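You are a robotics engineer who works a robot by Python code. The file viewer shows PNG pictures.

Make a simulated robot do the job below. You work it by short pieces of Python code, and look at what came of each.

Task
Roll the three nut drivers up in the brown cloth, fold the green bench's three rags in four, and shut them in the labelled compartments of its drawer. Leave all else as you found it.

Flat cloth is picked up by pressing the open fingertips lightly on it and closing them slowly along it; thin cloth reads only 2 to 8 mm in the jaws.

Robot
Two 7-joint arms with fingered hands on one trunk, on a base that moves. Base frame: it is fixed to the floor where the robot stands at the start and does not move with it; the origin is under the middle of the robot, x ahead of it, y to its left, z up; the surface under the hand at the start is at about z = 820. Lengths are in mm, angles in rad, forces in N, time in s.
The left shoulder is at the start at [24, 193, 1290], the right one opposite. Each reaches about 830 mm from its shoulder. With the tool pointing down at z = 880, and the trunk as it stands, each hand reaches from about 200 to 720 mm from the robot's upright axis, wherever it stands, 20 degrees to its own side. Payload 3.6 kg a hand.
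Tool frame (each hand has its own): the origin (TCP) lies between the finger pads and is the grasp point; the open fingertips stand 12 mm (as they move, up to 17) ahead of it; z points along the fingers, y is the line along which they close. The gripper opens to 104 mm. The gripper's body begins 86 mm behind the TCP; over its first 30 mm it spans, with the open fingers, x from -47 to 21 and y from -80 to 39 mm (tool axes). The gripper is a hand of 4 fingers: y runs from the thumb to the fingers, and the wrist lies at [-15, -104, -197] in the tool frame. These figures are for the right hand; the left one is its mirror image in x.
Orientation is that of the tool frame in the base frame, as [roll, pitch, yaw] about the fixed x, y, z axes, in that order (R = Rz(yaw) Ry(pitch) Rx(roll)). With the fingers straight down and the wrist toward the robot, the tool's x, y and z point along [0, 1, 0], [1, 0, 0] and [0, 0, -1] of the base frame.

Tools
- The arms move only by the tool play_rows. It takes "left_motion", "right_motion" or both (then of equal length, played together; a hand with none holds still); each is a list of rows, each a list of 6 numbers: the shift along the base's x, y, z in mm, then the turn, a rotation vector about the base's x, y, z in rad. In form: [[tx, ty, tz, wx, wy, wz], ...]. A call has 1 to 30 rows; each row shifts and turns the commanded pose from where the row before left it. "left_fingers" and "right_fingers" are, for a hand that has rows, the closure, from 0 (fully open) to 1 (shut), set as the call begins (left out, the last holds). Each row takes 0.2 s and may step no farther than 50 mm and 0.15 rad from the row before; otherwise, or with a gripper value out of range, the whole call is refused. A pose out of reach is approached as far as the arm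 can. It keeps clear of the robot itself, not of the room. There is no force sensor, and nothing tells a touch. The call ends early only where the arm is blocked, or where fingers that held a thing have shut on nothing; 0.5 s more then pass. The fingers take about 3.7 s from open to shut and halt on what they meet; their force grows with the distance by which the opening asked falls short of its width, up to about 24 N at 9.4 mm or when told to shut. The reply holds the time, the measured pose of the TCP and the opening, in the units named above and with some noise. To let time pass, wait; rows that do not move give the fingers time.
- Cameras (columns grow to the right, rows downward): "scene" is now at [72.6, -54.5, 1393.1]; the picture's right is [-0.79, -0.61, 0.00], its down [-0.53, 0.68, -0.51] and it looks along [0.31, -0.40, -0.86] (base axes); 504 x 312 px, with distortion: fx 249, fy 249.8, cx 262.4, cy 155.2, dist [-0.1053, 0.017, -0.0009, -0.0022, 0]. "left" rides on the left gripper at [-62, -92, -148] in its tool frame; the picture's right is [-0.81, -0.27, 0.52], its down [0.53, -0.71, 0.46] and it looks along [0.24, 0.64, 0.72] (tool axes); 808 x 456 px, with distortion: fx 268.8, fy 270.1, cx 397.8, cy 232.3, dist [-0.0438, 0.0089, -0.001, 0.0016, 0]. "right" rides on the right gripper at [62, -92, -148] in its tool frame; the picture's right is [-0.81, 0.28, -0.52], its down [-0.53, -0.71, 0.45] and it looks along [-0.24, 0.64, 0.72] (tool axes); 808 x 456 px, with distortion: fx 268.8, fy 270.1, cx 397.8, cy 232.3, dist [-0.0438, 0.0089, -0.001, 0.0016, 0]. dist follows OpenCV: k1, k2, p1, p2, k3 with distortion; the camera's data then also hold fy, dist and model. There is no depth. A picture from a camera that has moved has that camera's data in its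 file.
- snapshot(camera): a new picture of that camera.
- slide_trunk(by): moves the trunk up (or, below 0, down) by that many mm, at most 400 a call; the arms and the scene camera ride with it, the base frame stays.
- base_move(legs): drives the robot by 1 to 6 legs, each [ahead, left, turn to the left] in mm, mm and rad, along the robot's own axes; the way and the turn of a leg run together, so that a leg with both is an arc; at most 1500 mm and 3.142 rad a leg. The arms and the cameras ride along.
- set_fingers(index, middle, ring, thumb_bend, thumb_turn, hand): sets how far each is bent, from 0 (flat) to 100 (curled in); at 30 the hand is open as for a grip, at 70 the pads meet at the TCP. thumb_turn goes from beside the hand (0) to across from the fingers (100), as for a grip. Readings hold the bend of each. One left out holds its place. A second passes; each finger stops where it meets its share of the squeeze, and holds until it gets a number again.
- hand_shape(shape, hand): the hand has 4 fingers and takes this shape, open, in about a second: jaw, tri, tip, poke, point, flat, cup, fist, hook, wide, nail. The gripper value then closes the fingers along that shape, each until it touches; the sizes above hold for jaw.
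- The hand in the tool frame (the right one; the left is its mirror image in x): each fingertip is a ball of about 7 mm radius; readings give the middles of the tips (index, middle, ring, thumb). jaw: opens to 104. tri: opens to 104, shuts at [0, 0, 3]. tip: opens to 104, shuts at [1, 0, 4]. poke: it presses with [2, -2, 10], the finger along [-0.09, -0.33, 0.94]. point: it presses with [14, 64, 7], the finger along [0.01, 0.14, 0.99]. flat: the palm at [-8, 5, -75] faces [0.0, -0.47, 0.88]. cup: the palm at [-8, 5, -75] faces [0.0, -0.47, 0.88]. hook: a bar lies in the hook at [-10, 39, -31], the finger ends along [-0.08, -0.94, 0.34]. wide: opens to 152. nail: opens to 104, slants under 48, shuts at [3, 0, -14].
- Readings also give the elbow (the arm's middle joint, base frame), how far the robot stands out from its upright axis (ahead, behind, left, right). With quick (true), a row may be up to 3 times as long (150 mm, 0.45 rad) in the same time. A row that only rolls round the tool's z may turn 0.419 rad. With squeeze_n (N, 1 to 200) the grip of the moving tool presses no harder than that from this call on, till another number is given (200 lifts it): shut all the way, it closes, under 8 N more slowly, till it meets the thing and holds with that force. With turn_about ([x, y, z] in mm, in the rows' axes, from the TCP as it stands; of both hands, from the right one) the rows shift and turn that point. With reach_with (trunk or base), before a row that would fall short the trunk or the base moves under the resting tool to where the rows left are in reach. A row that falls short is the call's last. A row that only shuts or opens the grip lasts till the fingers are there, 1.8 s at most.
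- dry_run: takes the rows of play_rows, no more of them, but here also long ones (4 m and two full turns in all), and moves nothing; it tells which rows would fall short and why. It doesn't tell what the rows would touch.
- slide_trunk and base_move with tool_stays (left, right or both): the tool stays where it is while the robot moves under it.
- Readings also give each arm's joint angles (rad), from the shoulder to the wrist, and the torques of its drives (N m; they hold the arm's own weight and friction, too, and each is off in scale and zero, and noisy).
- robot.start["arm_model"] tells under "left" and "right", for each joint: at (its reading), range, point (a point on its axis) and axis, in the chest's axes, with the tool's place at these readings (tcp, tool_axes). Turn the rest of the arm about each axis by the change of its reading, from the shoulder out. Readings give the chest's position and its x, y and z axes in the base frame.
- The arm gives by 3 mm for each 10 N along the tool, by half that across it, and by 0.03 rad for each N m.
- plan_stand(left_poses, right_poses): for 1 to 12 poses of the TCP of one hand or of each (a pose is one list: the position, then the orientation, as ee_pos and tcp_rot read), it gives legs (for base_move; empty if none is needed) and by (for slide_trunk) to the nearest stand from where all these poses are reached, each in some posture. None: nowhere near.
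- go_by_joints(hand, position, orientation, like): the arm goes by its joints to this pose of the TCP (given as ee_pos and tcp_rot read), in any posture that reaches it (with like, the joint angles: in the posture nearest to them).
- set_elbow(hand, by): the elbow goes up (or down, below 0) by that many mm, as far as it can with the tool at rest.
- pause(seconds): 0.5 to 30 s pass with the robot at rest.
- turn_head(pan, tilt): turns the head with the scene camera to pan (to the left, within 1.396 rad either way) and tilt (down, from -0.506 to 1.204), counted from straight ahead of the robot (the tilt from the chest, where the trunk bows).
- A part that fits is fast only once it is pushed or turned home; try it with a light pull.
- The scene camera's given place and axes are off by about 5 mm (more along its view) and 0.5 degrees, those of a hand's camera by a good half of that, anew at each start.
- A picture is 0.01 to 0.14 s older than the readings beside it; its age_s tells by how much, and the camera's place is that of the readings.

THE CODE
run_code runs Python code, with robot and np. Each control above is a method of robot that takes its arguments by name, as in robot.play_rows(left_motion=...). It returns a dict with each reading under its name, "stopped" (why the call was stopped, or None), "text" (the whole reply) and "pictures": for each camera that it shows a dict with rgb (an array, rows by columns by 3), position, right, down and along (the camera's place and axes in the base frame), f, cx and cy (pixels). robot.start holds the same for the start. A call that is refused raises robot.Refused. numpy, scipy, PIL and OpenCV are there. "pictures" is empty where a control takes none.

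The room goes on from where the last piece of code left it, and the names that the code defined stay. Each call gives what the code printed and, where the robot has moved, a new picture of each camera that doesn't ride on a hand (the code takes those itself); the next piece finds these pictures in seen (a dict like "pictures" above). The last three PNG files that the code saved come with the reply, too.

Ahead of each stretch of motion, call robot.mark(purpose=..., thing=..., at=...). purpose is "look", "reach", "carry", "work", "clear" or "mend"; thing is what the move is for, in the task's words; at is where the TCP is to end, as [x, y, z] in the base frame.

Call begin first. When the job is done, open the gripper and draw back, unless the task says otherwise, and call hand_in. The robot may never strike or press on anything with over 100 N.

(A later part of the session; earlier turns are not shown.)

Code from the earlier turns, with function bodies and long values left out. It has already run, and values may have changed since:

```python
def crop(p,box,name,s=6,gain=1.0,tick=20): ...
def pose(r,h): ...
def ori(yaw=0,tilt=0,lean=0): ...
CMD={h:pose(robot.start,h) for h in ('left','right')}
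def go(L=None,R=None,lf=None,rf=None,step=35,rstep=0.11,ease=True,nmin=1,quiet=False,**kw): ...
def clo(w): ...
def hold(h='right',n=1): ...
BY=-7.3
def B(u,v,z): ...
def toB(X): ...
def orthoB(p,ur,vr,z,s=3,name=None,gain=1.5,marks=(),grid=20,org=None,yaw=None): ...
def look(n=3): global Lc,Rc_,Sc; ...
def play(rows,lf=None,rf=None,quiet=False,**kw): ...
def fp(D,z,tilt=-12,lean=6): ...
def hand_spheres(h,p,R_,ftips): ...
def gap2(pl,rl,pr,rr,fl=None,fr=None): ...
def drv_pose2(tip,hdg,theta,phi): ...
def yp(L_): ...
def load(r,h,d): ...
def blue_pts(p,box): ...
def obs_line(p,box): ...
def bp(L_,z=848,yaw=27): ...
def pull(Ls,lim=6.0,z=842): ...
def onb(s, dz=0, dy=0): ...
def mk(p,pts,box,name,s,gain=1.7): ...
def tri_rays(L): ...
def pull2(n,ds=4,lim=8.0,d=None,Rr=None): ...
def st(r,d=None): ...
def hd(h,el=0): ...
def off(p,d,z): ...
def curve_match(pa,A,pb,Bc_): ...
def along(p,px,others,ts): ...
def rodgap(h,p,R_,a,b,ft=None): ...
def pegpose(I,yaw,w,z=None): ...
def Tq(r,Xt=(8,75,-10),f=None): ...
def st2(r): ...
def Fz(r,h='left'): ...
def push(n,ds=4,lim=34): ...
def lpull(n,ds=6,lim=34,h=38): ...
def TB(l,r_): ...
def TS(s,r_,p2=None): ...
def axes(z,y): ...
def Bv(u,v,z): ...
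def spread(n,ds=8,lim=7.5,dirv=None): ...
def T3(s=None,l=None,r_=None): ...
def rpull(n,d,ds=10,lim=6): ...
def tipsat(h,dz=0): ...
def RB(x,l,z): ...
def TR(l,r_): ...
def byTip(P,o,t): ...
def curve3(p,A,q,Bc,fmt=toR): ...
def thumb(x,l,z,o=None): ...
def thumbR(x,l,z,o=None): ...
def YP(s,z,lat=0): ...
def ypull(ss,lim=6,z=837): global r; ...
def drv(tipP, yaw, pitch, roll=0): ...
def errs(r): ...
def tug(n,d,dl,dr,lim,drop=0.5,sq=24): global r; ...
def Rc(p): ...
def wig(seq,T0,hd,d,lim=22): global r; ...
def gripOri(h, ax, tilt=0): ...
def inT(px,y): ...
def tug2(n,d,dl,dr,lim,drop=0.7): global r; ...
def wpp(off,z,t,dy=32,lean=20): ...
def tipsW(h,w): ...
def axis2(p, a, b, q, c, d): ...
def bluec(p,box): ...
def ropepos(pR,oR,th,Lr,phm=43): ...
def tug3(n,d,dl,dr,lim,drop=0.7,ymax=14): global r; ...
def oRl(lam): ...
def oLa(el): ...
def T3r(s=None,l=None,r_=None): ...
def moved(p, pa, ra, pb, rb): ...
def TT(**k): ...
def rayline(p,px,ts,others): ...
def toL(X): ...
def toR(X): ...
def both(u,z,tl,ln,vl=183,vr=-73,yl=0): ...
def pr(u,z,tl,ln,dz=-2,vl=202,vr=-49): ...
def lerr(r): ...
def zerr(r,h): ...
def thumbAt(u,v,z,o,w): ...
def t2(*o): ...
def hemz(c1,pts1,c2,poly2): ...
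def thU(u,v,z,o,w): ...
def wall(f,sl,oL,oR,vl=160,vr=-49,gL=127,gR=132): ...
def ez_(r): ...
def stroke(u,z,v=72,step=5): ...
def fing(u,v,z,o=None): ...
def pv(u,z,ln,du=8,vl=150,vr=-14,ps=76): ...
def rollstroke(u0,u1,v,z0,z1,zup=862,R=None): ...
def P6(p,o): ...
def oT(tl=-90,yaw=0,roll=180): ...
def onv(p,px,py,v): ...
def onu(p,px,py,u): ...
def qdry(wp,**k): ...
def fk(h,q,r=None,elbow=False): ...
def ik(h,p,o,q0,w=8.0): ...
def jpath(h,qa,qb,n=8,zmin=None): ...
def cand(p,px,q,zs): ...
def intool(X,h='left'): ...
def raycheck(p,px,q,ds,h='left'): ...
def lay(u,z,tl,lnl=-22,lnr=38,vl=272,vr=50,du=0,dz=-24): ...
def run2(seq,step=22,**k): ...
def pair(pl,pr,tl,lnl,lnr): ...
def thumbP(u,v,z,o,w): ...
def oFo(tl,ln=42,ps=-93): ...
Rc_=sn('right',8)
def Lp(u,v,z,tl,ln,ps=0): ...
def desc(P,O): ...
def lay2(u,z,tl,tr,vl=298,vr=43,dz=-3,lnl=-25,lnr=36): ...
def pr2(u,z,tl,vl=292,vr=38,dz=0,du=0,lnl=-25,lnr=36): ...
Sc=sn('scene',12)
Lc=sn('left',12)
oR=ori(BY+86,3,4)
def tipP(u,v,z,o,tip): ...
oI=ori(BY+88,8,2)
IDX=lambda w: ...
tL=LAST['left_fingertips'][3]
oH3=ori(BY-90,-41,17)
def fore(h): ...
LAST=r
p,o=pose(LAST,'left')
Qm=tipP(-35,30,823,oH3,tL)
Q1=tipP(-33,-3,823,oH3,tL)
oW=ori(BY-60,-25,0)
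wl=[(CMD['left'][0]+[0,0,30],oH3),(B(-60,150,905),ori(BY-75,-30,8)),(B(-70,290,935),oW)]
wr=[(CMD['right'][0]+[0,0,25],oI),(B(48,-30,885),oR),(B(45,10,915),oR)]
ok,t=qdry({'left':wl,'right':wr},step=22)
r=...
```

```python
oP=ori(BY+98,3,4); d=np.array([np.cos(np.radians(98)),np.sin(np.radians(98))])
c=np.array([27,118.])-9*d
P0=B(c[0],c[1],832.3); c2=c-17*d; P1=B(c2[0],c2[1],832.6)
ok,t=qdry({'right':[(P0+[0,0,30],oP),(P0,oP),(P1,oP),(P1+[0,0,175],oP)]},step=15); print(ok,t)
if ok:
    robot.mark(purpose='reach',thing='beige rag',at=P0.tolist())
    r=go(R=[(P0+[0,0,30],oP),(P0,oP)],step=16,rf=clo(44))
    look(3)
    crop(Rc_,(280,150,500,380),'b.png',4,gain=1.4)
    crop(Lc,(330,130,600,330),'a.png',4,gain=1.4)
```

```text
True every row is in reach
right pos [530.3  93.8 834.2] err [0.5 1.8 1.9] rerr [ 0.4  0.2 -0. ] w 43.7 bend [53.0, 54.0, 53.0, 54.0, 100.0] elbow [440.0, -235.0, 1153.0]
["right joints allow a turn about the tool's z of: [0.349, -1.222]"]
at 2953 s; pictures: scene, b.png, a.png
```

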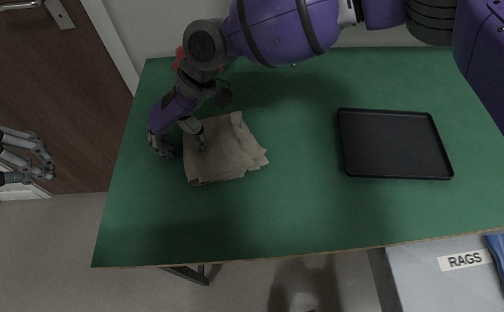

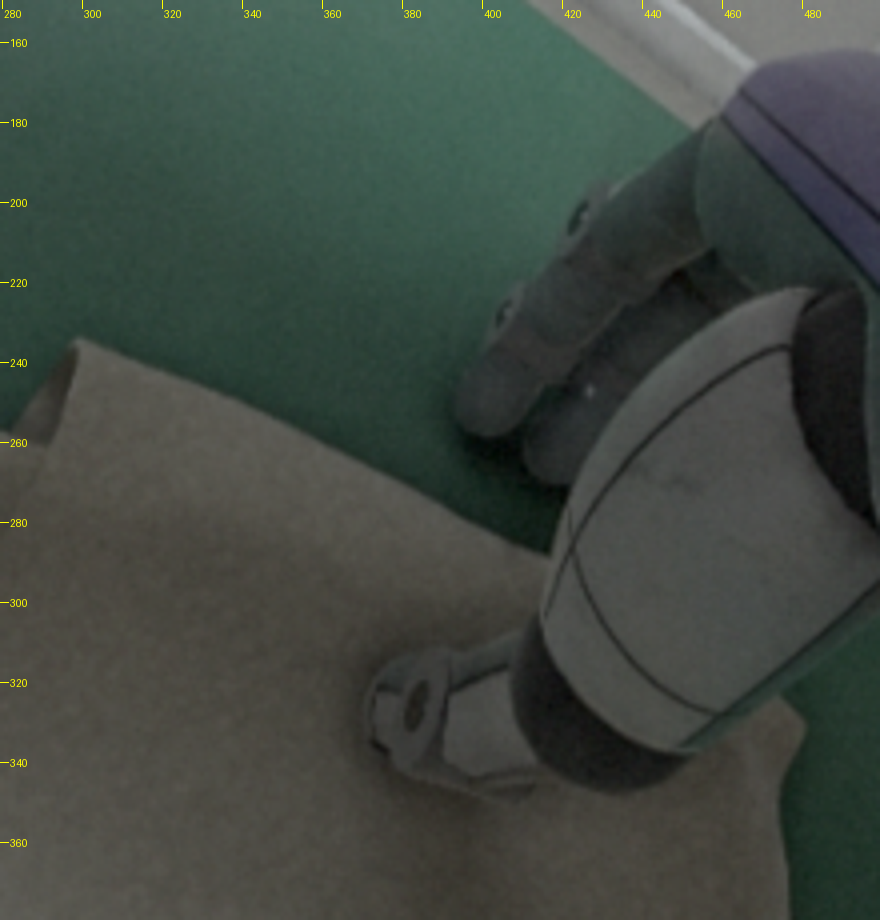

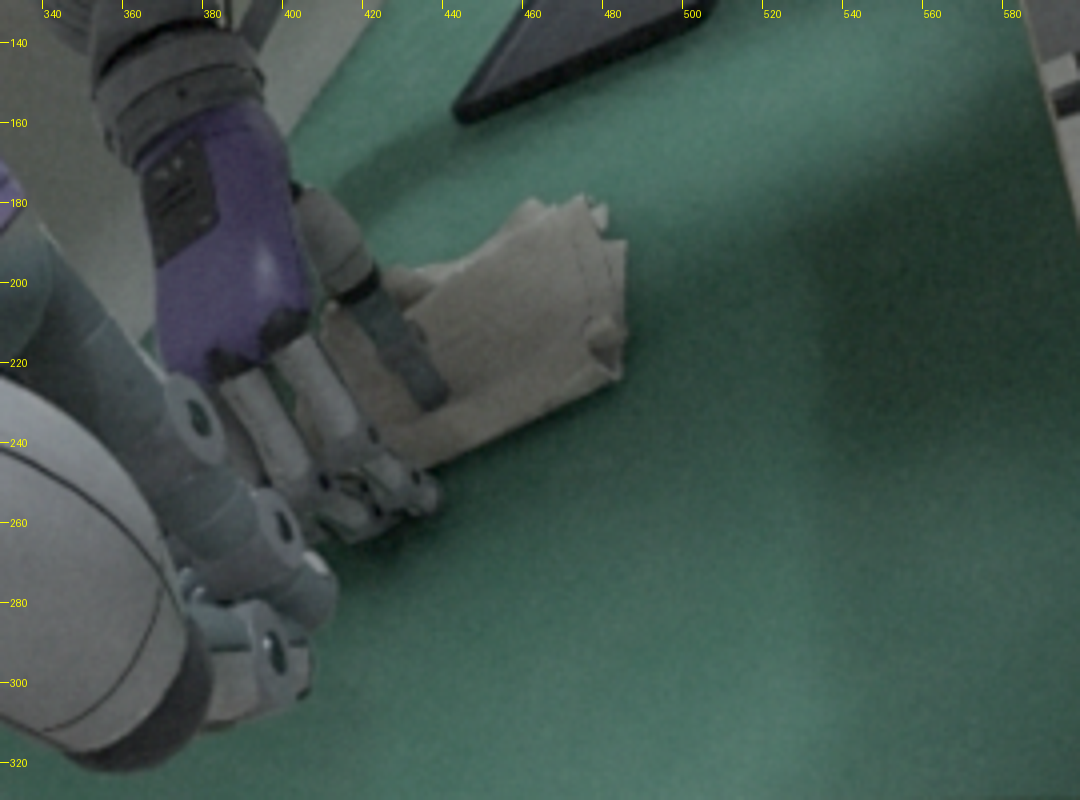

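```python
c2=c-19*d; P1=B(c2[0],c2[1],833)
r=go(R=[(P1,oP)],rf=1,nmin=9,ease=False,squeeze_n=18)
r=play(hold('right',2))
P2=B(40,45,900); P3=B(40,0,1010)
robot.mark(purpose='carry',thing='beige rag',at=P3.tolist())
r=go(R=[(P1+[0,0,15],oP),(P2,oP),(P3,ori(BY+92,3,4))],step=18)
look(3)
crop(Rc_,(240,200,520,456),'b.png',3,gain=1.4)
crop(Lc,(330,20,600,260),'a.png',4,gain=1.4)
crop(Sc,(150,20,330,200),'c.png',5,gain=1.2)
```

```text
right pos [530.3  74.8 835.2] err [0.3 1.8 2.2] rerr [-0.   0.2  0.1] w 0.0 bend [66.0, 65.0, 71.0, 32.0, 100.0] elbow [438.0, -251.0, 1156.0]
["right joints allow a turn about the tool's z of: [0.349, -1.396]"]
right pos [530.8  75.2 834.9] err [0.8 2.2 1.9] rerr [0.1 0.1 0.1] w 0.0 bend [70.0, 70.0, 72.0, 70.0, 100.0] elbow [438.0, -251.0, 1156.0]
["right joints allow a turn about the tool's z of: [0.349, -1.396]"]
right pos [ 523.8  -17.9 1002. ] err [-3.8 -0.2 -8. ] rerr [-0.7  1.1  0.6] w 0.0 bend [69.0, 70.0, 72.0, 70.0, 100.0] elbow [381.0, -344.0, 1246.0]
STOPPED stopped in row 13 (right hand): the arm was blocked; the commanded pose is now the measured one
["right joints allow a turn about the tool's z of: [0.349, -5.76]", 'stopped in row 13 (right hand): the arm was blocked; the commanded pose is now the measured one']
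at 2960 s; pictures: scene, b.png, a.png, c.png
```

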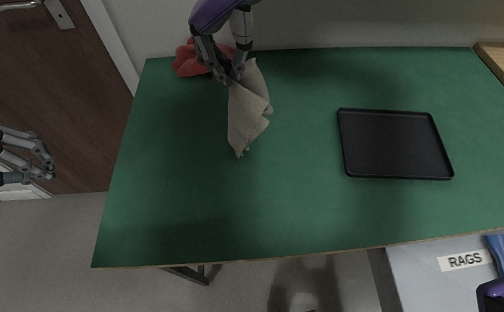

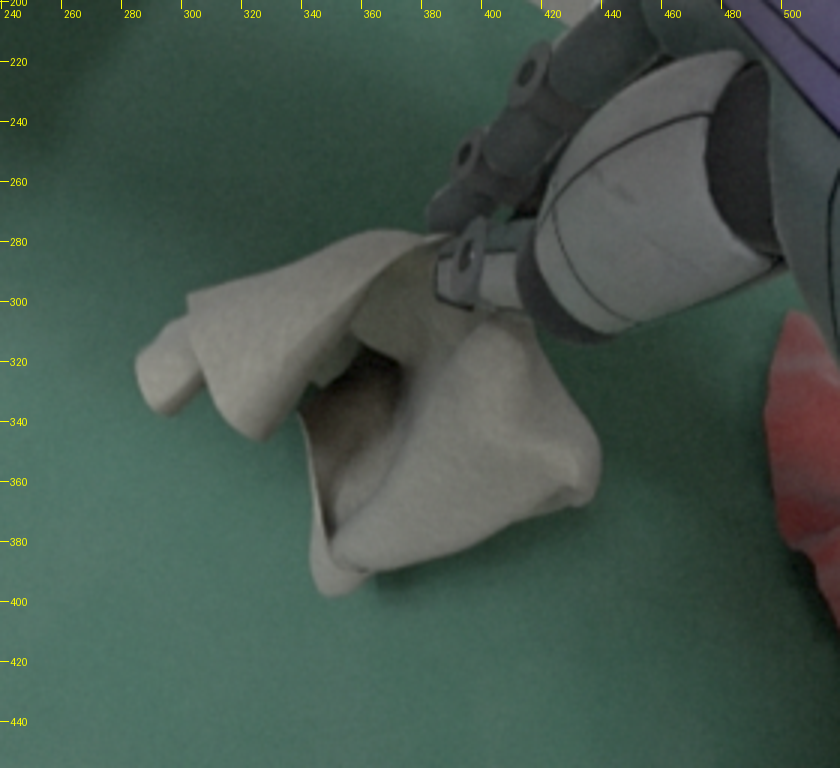

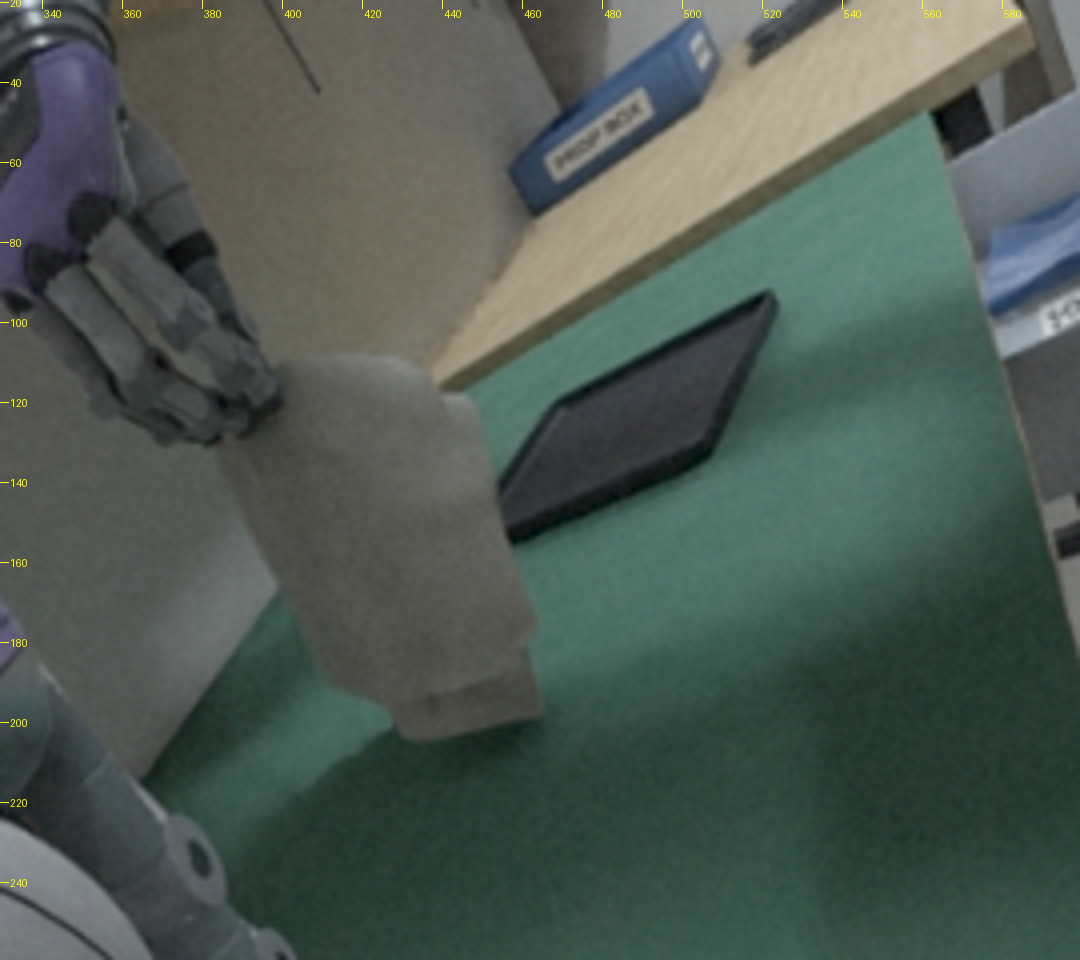

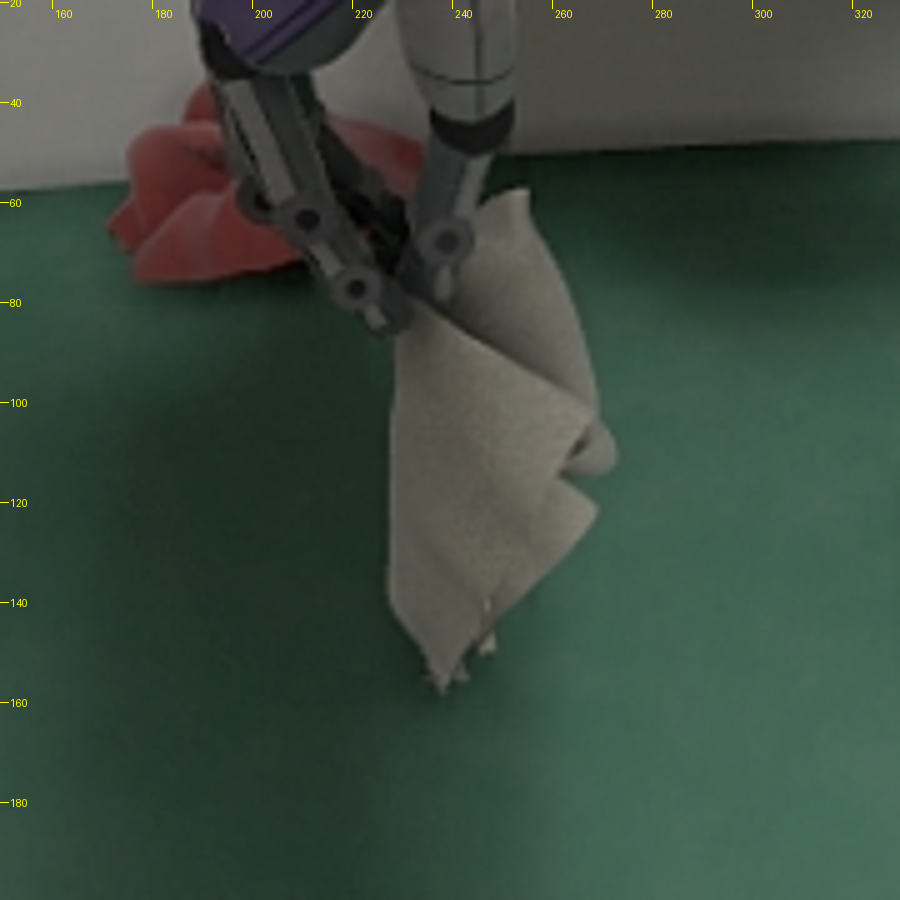

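```python
def shelf(h='right'):
    p,o=pose(LAST,h); Wr=p+o.apply([15 if h=='left' else -15,-104,-197]); El=np.array(LAST[h+'_elbow']); d=[]
    for f in np.linspace(0,1,11):
        X=toB(Wr*(1-f)+El*f); d.append(np.linalg.norm(X-np.array([max(X[0],45),min(X[1],-50),np.clip(X[2],1282,1310)])))
    return np.round(d)
print(shelf(),np.round(LAST['right_joint angles'],2),LAST['right_joint torques'])
print('lowest',t2((Sc,(238,158)),(Lc,(465,198))),t2((Sc,(238,158)),(Rc_,(295,337))))
oC=ori(BY+90,-5,-4)
wp=[(B(-25,-40,1005),oC),(B(-45,-200,1020),oC),(B(-70,-430,1020),oC),(B(-200,-575,985),ori(BY+90,5,2)),(B(-256,-585,900),ori(BY+90,8,3))]
lay_=[(B(-256,-545,830),ori(BY+90,8,3)),(B(-255,-480,765),ori(BY+90,8,3)),(B(-254,-400,725),ori(BY+90,8,3))]
print(qdry({'right':wp+lay_},step=30))
```

```text
[ 79.  74.  70.  67.  67.  70.  76.  84.  93. 103. 115.] [ 2.57  0.6  -1.97  1.74 -0.82  0.92  2.56] [14.25, 1.3, 6.02, -3.17, 0.53, -0.35, -0.07]
lowest (array([  3.,   4., 826.]), array([0.9, 0.9])) (array([ -1., -15., 826.]), array([18.6, 18.6]))
(True, 'every row is in reach')
at 2960 s; pictures: scene
```

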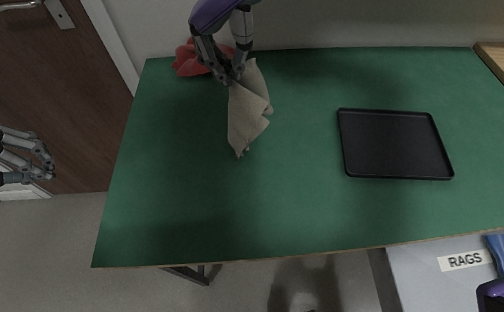

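```python
robot.mark(purpose='carry',thing='beige rag',at=B(-254,-400,725).tolist())
wp=[(B(-30,-20,1008),oC),(B(-50,-150,1025),oC)]
r=go(R=wp,step=25)
print(shelf(),np.round(LAST['right_joint angles'],2))
wp2=[(B(-72,-430,1025),oC),(B(-200,-575,990),ori(BY+90,5,2)),(B(-256,-590,905),ori(BY+90,8,3))]
ok,t=qdry({'right':wp2+lay_},step=30); print(ok,t)
if ok and shelf().min()>105 and not r['stopped']:
    r=go(R=wp2,step=30)
    print(np.round(LAST['right_joint angles'],2))
    r=robot.turn_head(pan=-1.05,tilt=0.95); LAST=r
    look(3)
    crop(Rc_,(200,150,560,456),'b.png',3,gain=1.4)
    crop(Sc,(100,40,400,300),'c.png',4,gain=1.2)
```

```text
right pos [ 419.3 -155.4 1026.1] err [ 0.1 -0.4  1.1] rerr [0.4 0.1 0. ] w 0.0 bend [69.0, 70.0, 72.0, 70.0, 100.0] elbow [214.0, -491.0, 1173.9]
["right joints allow a turn about the tool's z of: [0.175, -3.84]"]
[116. 131. 147. 163. 179. 196. 212. 228. 245. 261. 278.] [ 2.66  1.36 -1.86  2.3  -0.98  1.01  2.54]
True every row is in reach
right pos [ 160.1 -565.6  905.5] err [ 1.1 -0.3  0.5] rerr [ 0.3 -0.3  0. ] w 0.0 bend [69.0, 70.0, 72.0, 70.0, 100.0] elbow [-34.0, -454.0, 1178.0]
["right joints allow a turn about the tool's z of: [1.047, -3.316]"]
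[ 1.83  2.24 -1.59  1.62 -0.99  1.63  1.04]
at 2970 s; pictures: scene, b.png, c.png
```

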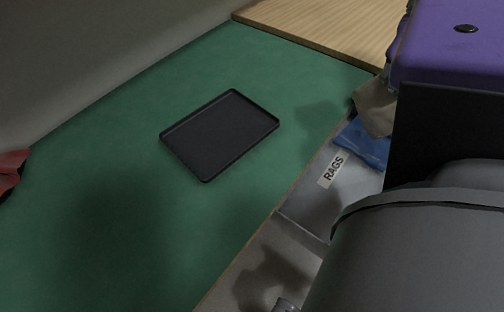

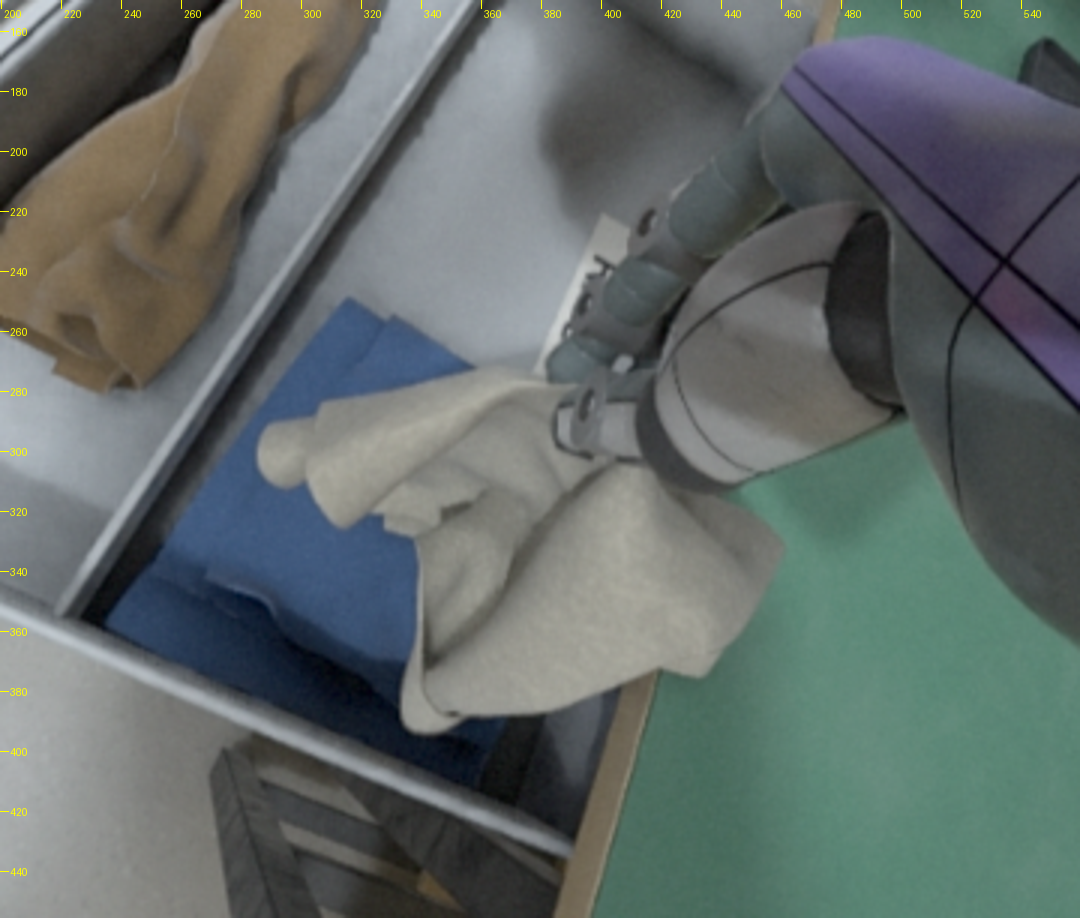

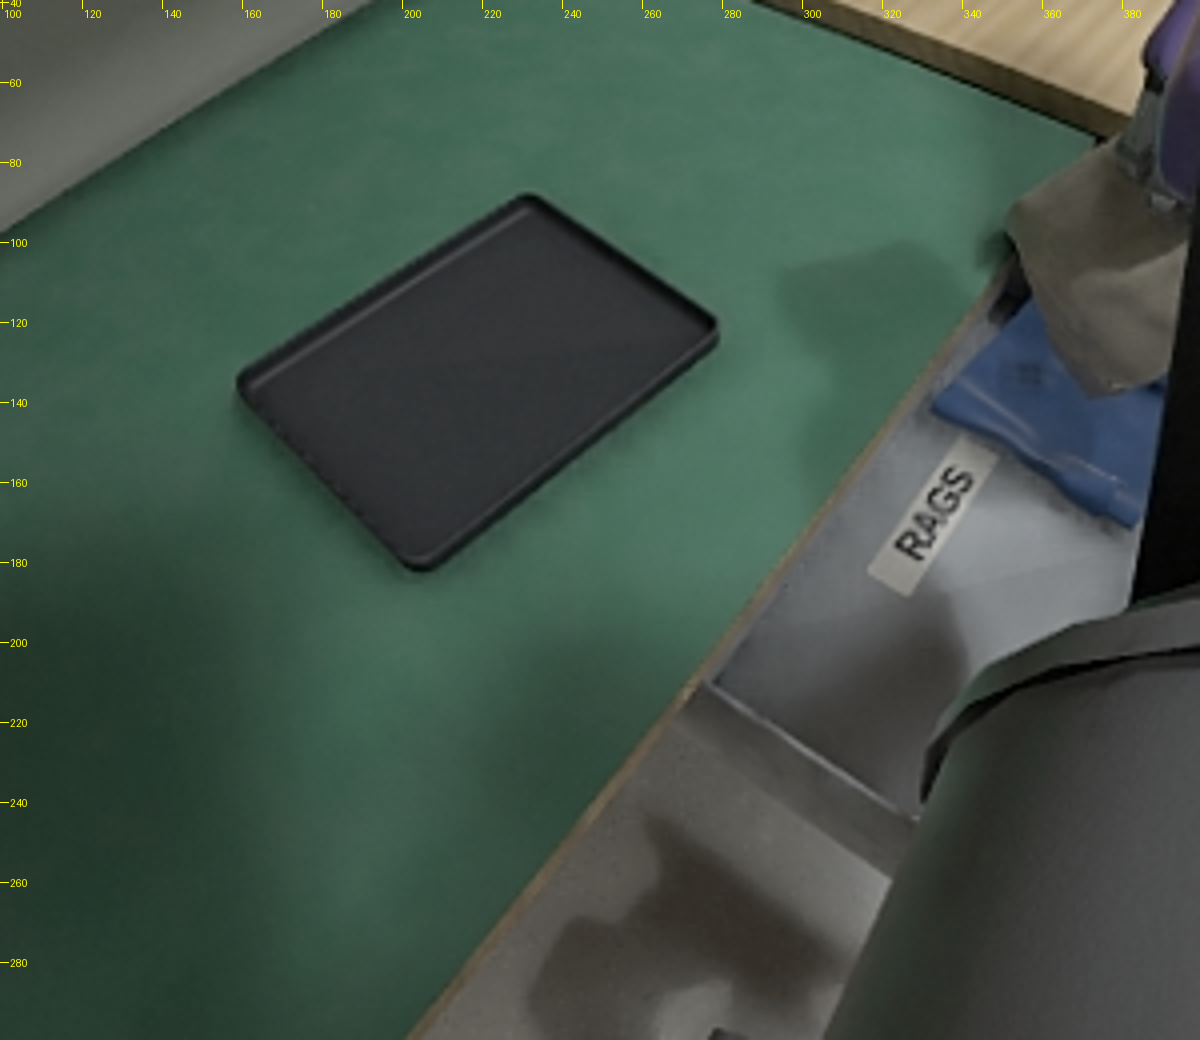

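```python
oD=ori(BY+90,8,3)
wp=[(B(-269,-580,878),oD),(B(-268,-540,825),oD),(B(-262,-480,775),oD),(B(-257,-440,748),oD)]
ok,t=qdry({'right':wp},step=16); print(ok,t)
if ok:
    r=go(R=wp,step=16)
    look(3)
    crop(Rc_,(160,150,560,456),'b.png',3,gain=1.2)
    crop(Sc,(260,60,420,260),'c.png',5,gain=1.2)
```

```text
True every row is in reach
right pos [ 177.6 -415.8  748.8] err [0.5 0.6 0.8] rerr [ 0.1 -0.3  0.1] w 0.0 bend [69.0, 70.0, 72.0, 70.0, 100.0] elbow [-26.0, -463.0, 1145.0]
["right joints allow a turn about the tool's z of: [1.047, -2.793]"]
at 2975 s; pictures: scene, b.png, c.png
```

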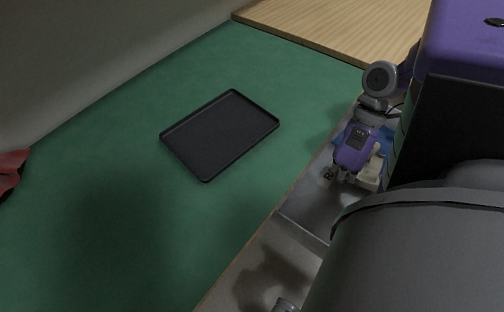

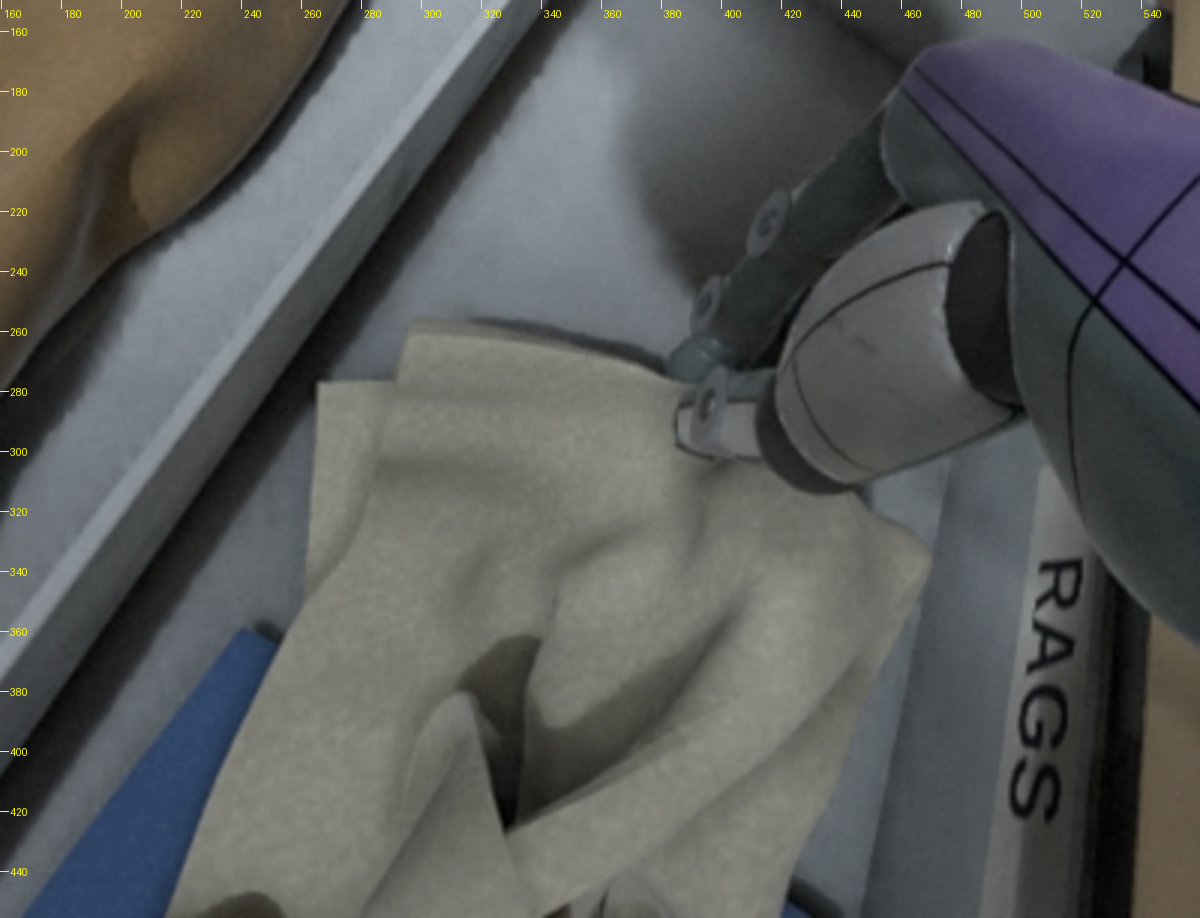

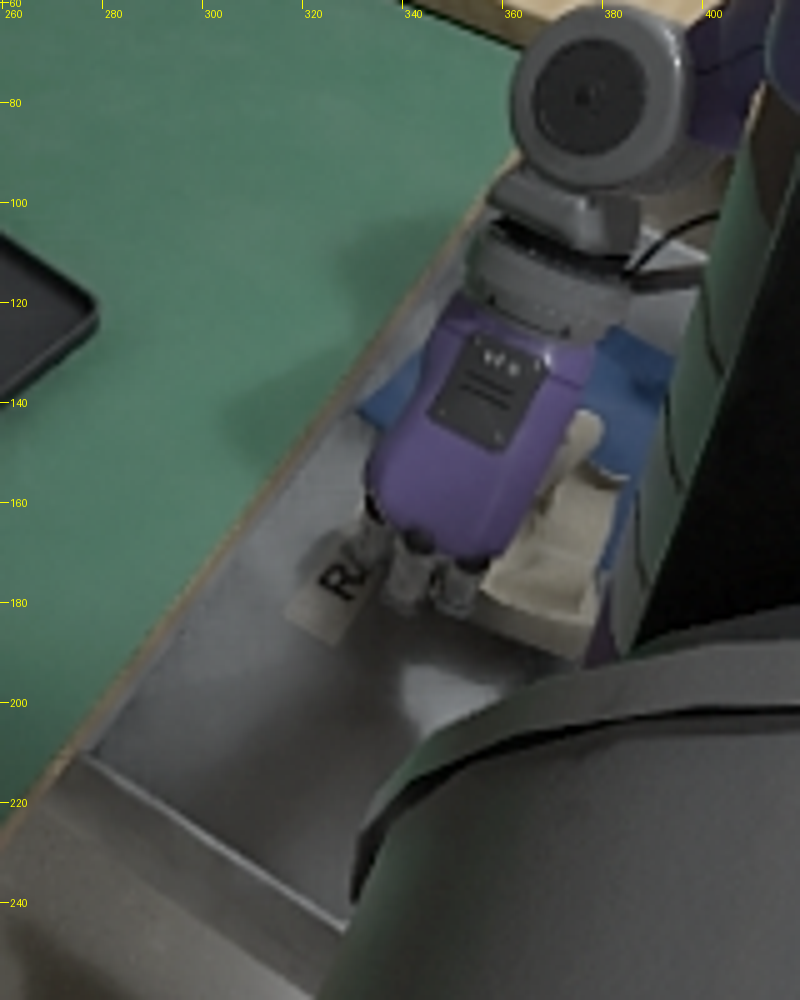

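```python
wp=[(B(-252,-410,730),oD),(B(-248,-375,723),oD)]
r=go(R=wp,step=12)
look(3)
crop(Rc_,(160,150,560,456),'b.png',3,gain=1.2)
orthoB(Rc_,(-360,-150),(-600,-330),712,4,'a.png')
```

```text
right pos [ 195.2 -352.8  724. ] err [0.9 0.2 1. ] rerr [ 0.1 -0.3  0.1] w 0.0 bend [69.0, 70.0, 72.0, 70.0, 100.0] elbow [18.0, -484.0, 1144.0]
["right joints allow a turn about the tool's z of: [1.047, -3.142]"]
at 2977 s; pictures: scene, b.png, a.png
```

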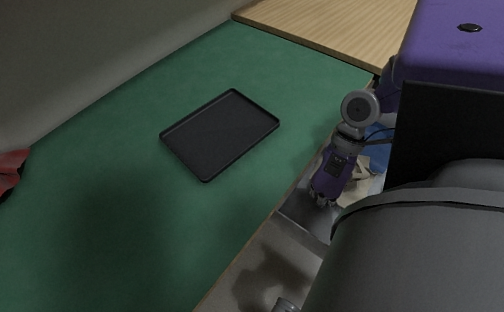

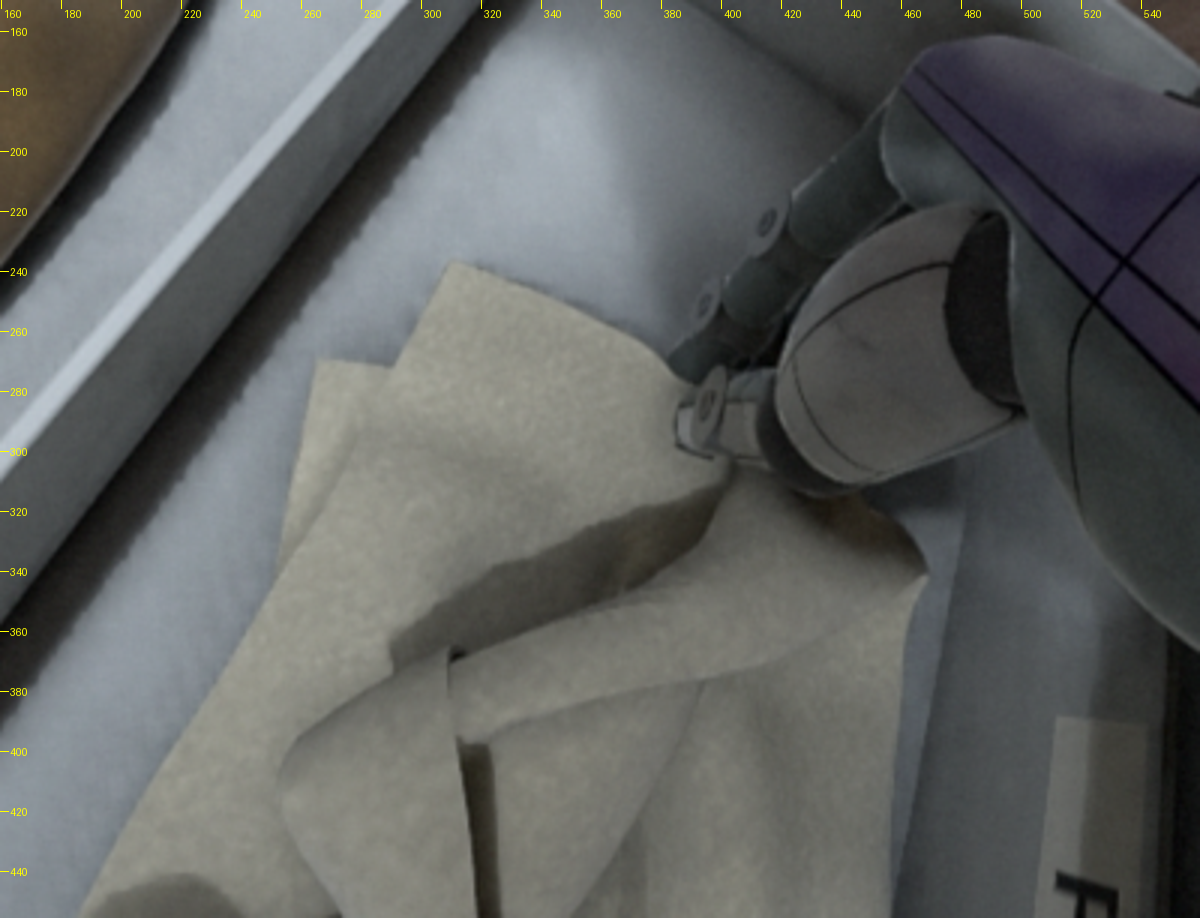

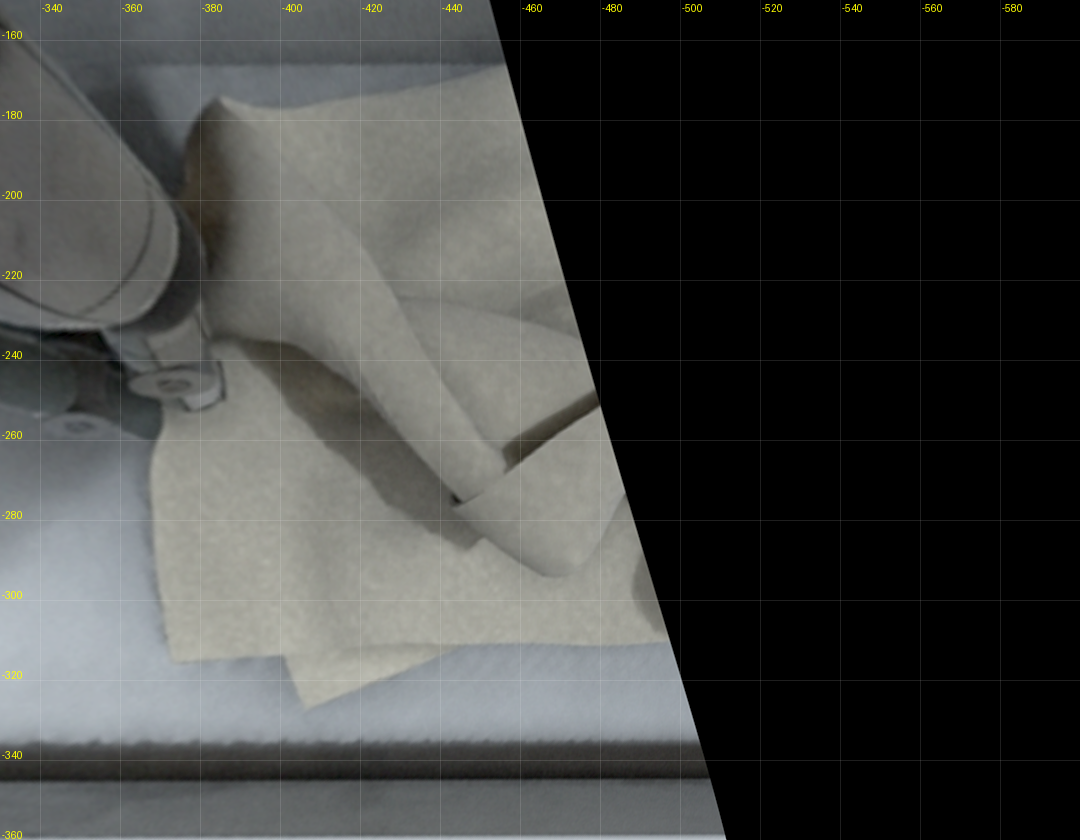

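```python
robot.mark(purpose='clear',thing='beige rag',at=B(-255,-470,850).tolist())
r=play(hold('right',5),rf=clo(36))
wp=[(B(-248,-366,745),oD),(B(-250,-385,800),oD),(B(-262,-500,850),ori(BY+90,8,3))]
ok,t=qdry({'right':wp},step=18); print(ok,t)
if ok:
    r=go(R=wp,step=18)
    look(4)
    crop(Rc_,(200,120,560,400),'b.png',3,gain=1.2)
    orthoB(Rc_,(-360,-150),(-620,-330),714,4,'a.png')
    crop(Sc,(280,90,400,230),'c.png',7,gain=1.2)
```

```text
right pos [ 195.1 -352.8  724.1] err [0.8 0.2 1.1] rerr [ 0.3 -0.3  0. ] w 37.0 bend [56.0, 57.0, 56.0, 56.0, 100.0] elbow [18.0, -483.0, 1143.0]
["right joints allow a turn about the tool's z of: [1.047, -3.142]"]
True every row is in reach
right pos [ 165.2 -474.9  851.1] err [0.7 0.4 1.1] rerr [ 0.4 -0.3 -0.1] w 37.0 bend [56.0, 57.0, 56.0, 56.0, 100.0] elbow [-57.0, -438.0, 1179.0]
["right joints allow a turn about the tool's z of: [1.222, -2.269]"]
at 2982 s; pictures: scene, b.png, a.png, c.png
```

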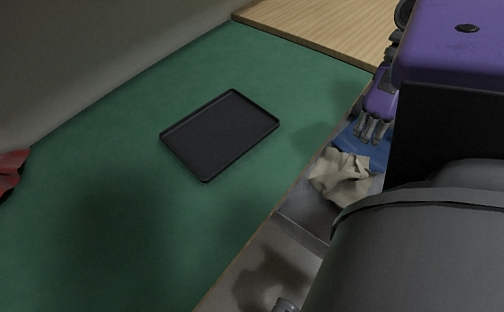

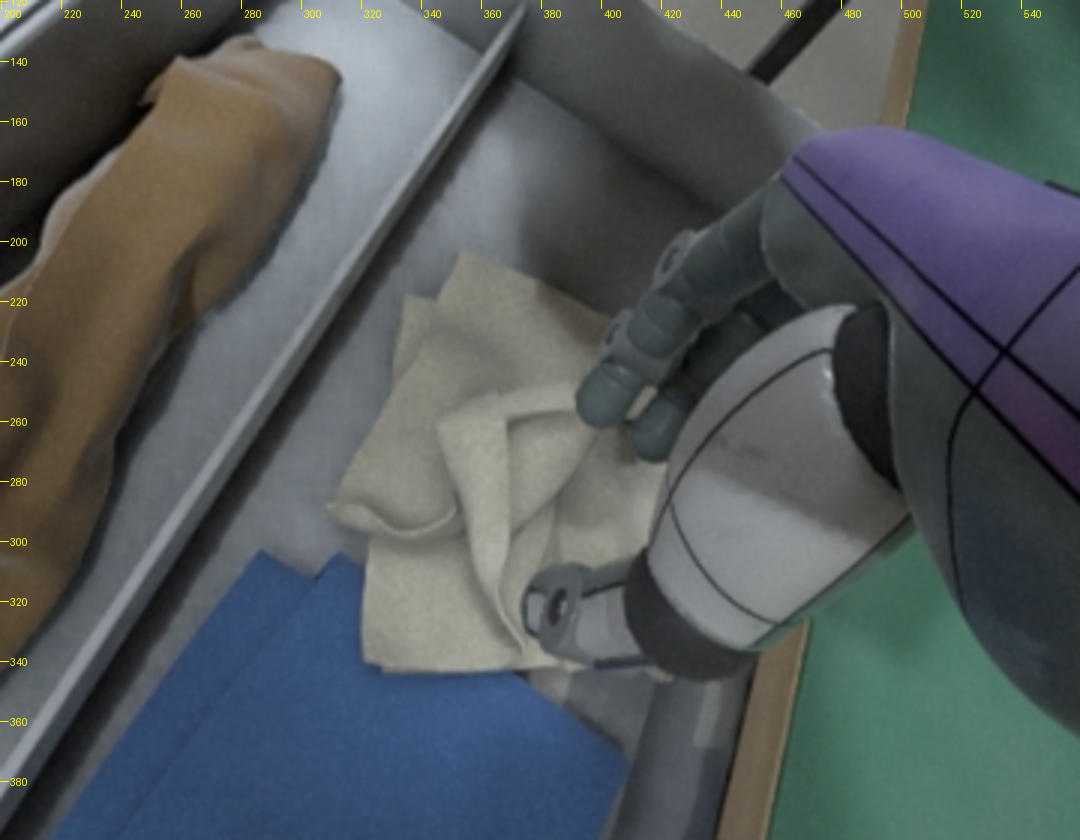

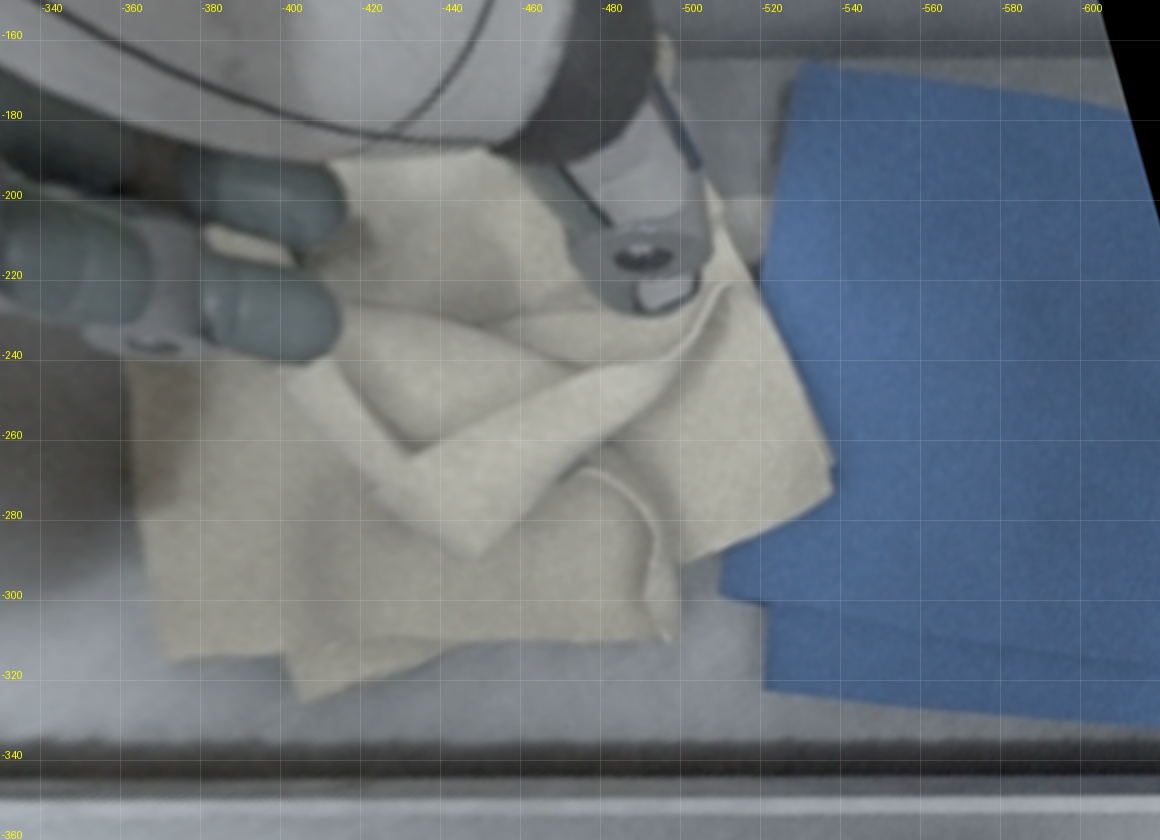

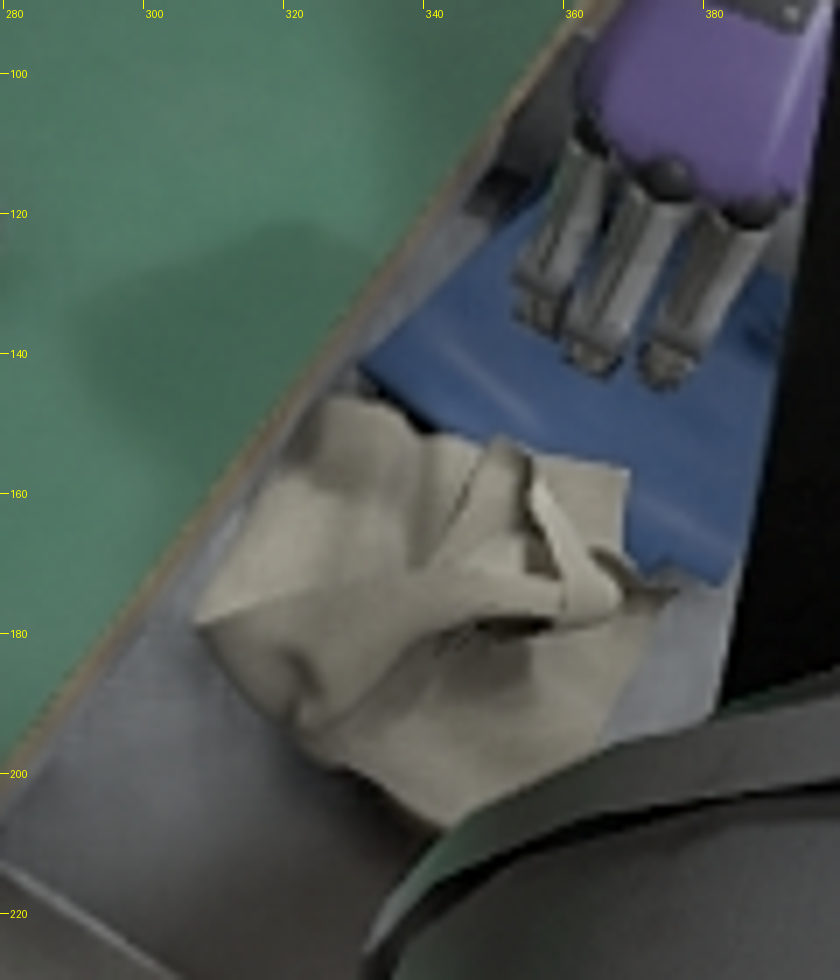

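```python
look(8)
crop(Rc_,(295,195,435,355),'b.png',7,gain=1.0,tick=10)
crop(Sc,(300,140,385,215),'c.png',13,gain=1.0,tick=10)
for n,px in [('tip',(345.5,262)),('inner',(369,259)),('top',(366,251)),('end',(375,337)),('edge',(369,300)),('corner4',(309,289)),('low corner',(321,340))]:
    print(n); cand(Rc_,px,Sc,[712,725,738,750])
```

```text
tip
  z 712 [-288. -449.  712.] [357.3 186.6]
  z 725 [-289. -455.  725.] [360.4 182.7]
  z 738 [-290. -460.  738.] [363.6 178.7]
  z 750 [-291. -465.  750.] [366.6 174.9]
inner
  z 712 [-263. -430.  712.] [345.1 186.8]
  z 725 [-266. -437.  725.] [348.5 182.9]
  z 738 [-268. -443.  738.] [352.1 178.8]
  z 750 [-270. -449.  750.] [355.5 175. ]
top
  z 712 [-271. -423.  712.] [346.5 190.8]
  z 725 [-273. -429.  725.] [350.  186.7]
  z 738 [-275. -436.  738.] [353.5 182.5]
  z 750 [-277. -442.  750.] [356.9 178.5]
end
  z 712 [-219. -511.  712.] [343.9 156.2]
  z 725 [-223. -514.  725.] [347.1 153.4]
  z 738 [-227. -516.  738.] [350.4 150.5]
  z 750 [-231. -519.  750.] [353.5 147.8]
edge
  z 712 [-242. -476.  712.] [345.9 169.6]
  z 725 [-246. -481.  725.] [349.2 166.3]
  z 738 [-249. -485.  738.] [352.6 162.9]
  z 750 [-252. -489.  750.] [355.8 159.7]
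corner4
  z 712 [-309. -497.  712.] [373.2 177.6]
  z 725 [-310. -500.  725.] [375.7 174. ]
  z 738 [-310. -504.  738.] [378.2 170.4]
  z 750 [-310. -507.  750.] [380.7 166.9]
low corner
  z 712 [-273. -538.  712.] [366.5 159.6]
  z 725 [-275. -539.  725.] [369.1 156.7]
  z 738 [-277. -541.  738.] [371.7 153.7]
  z 750 [-278. -542.  750.] [374.3 150.9]
at 2982 s; pictures: b.png, c.png
```

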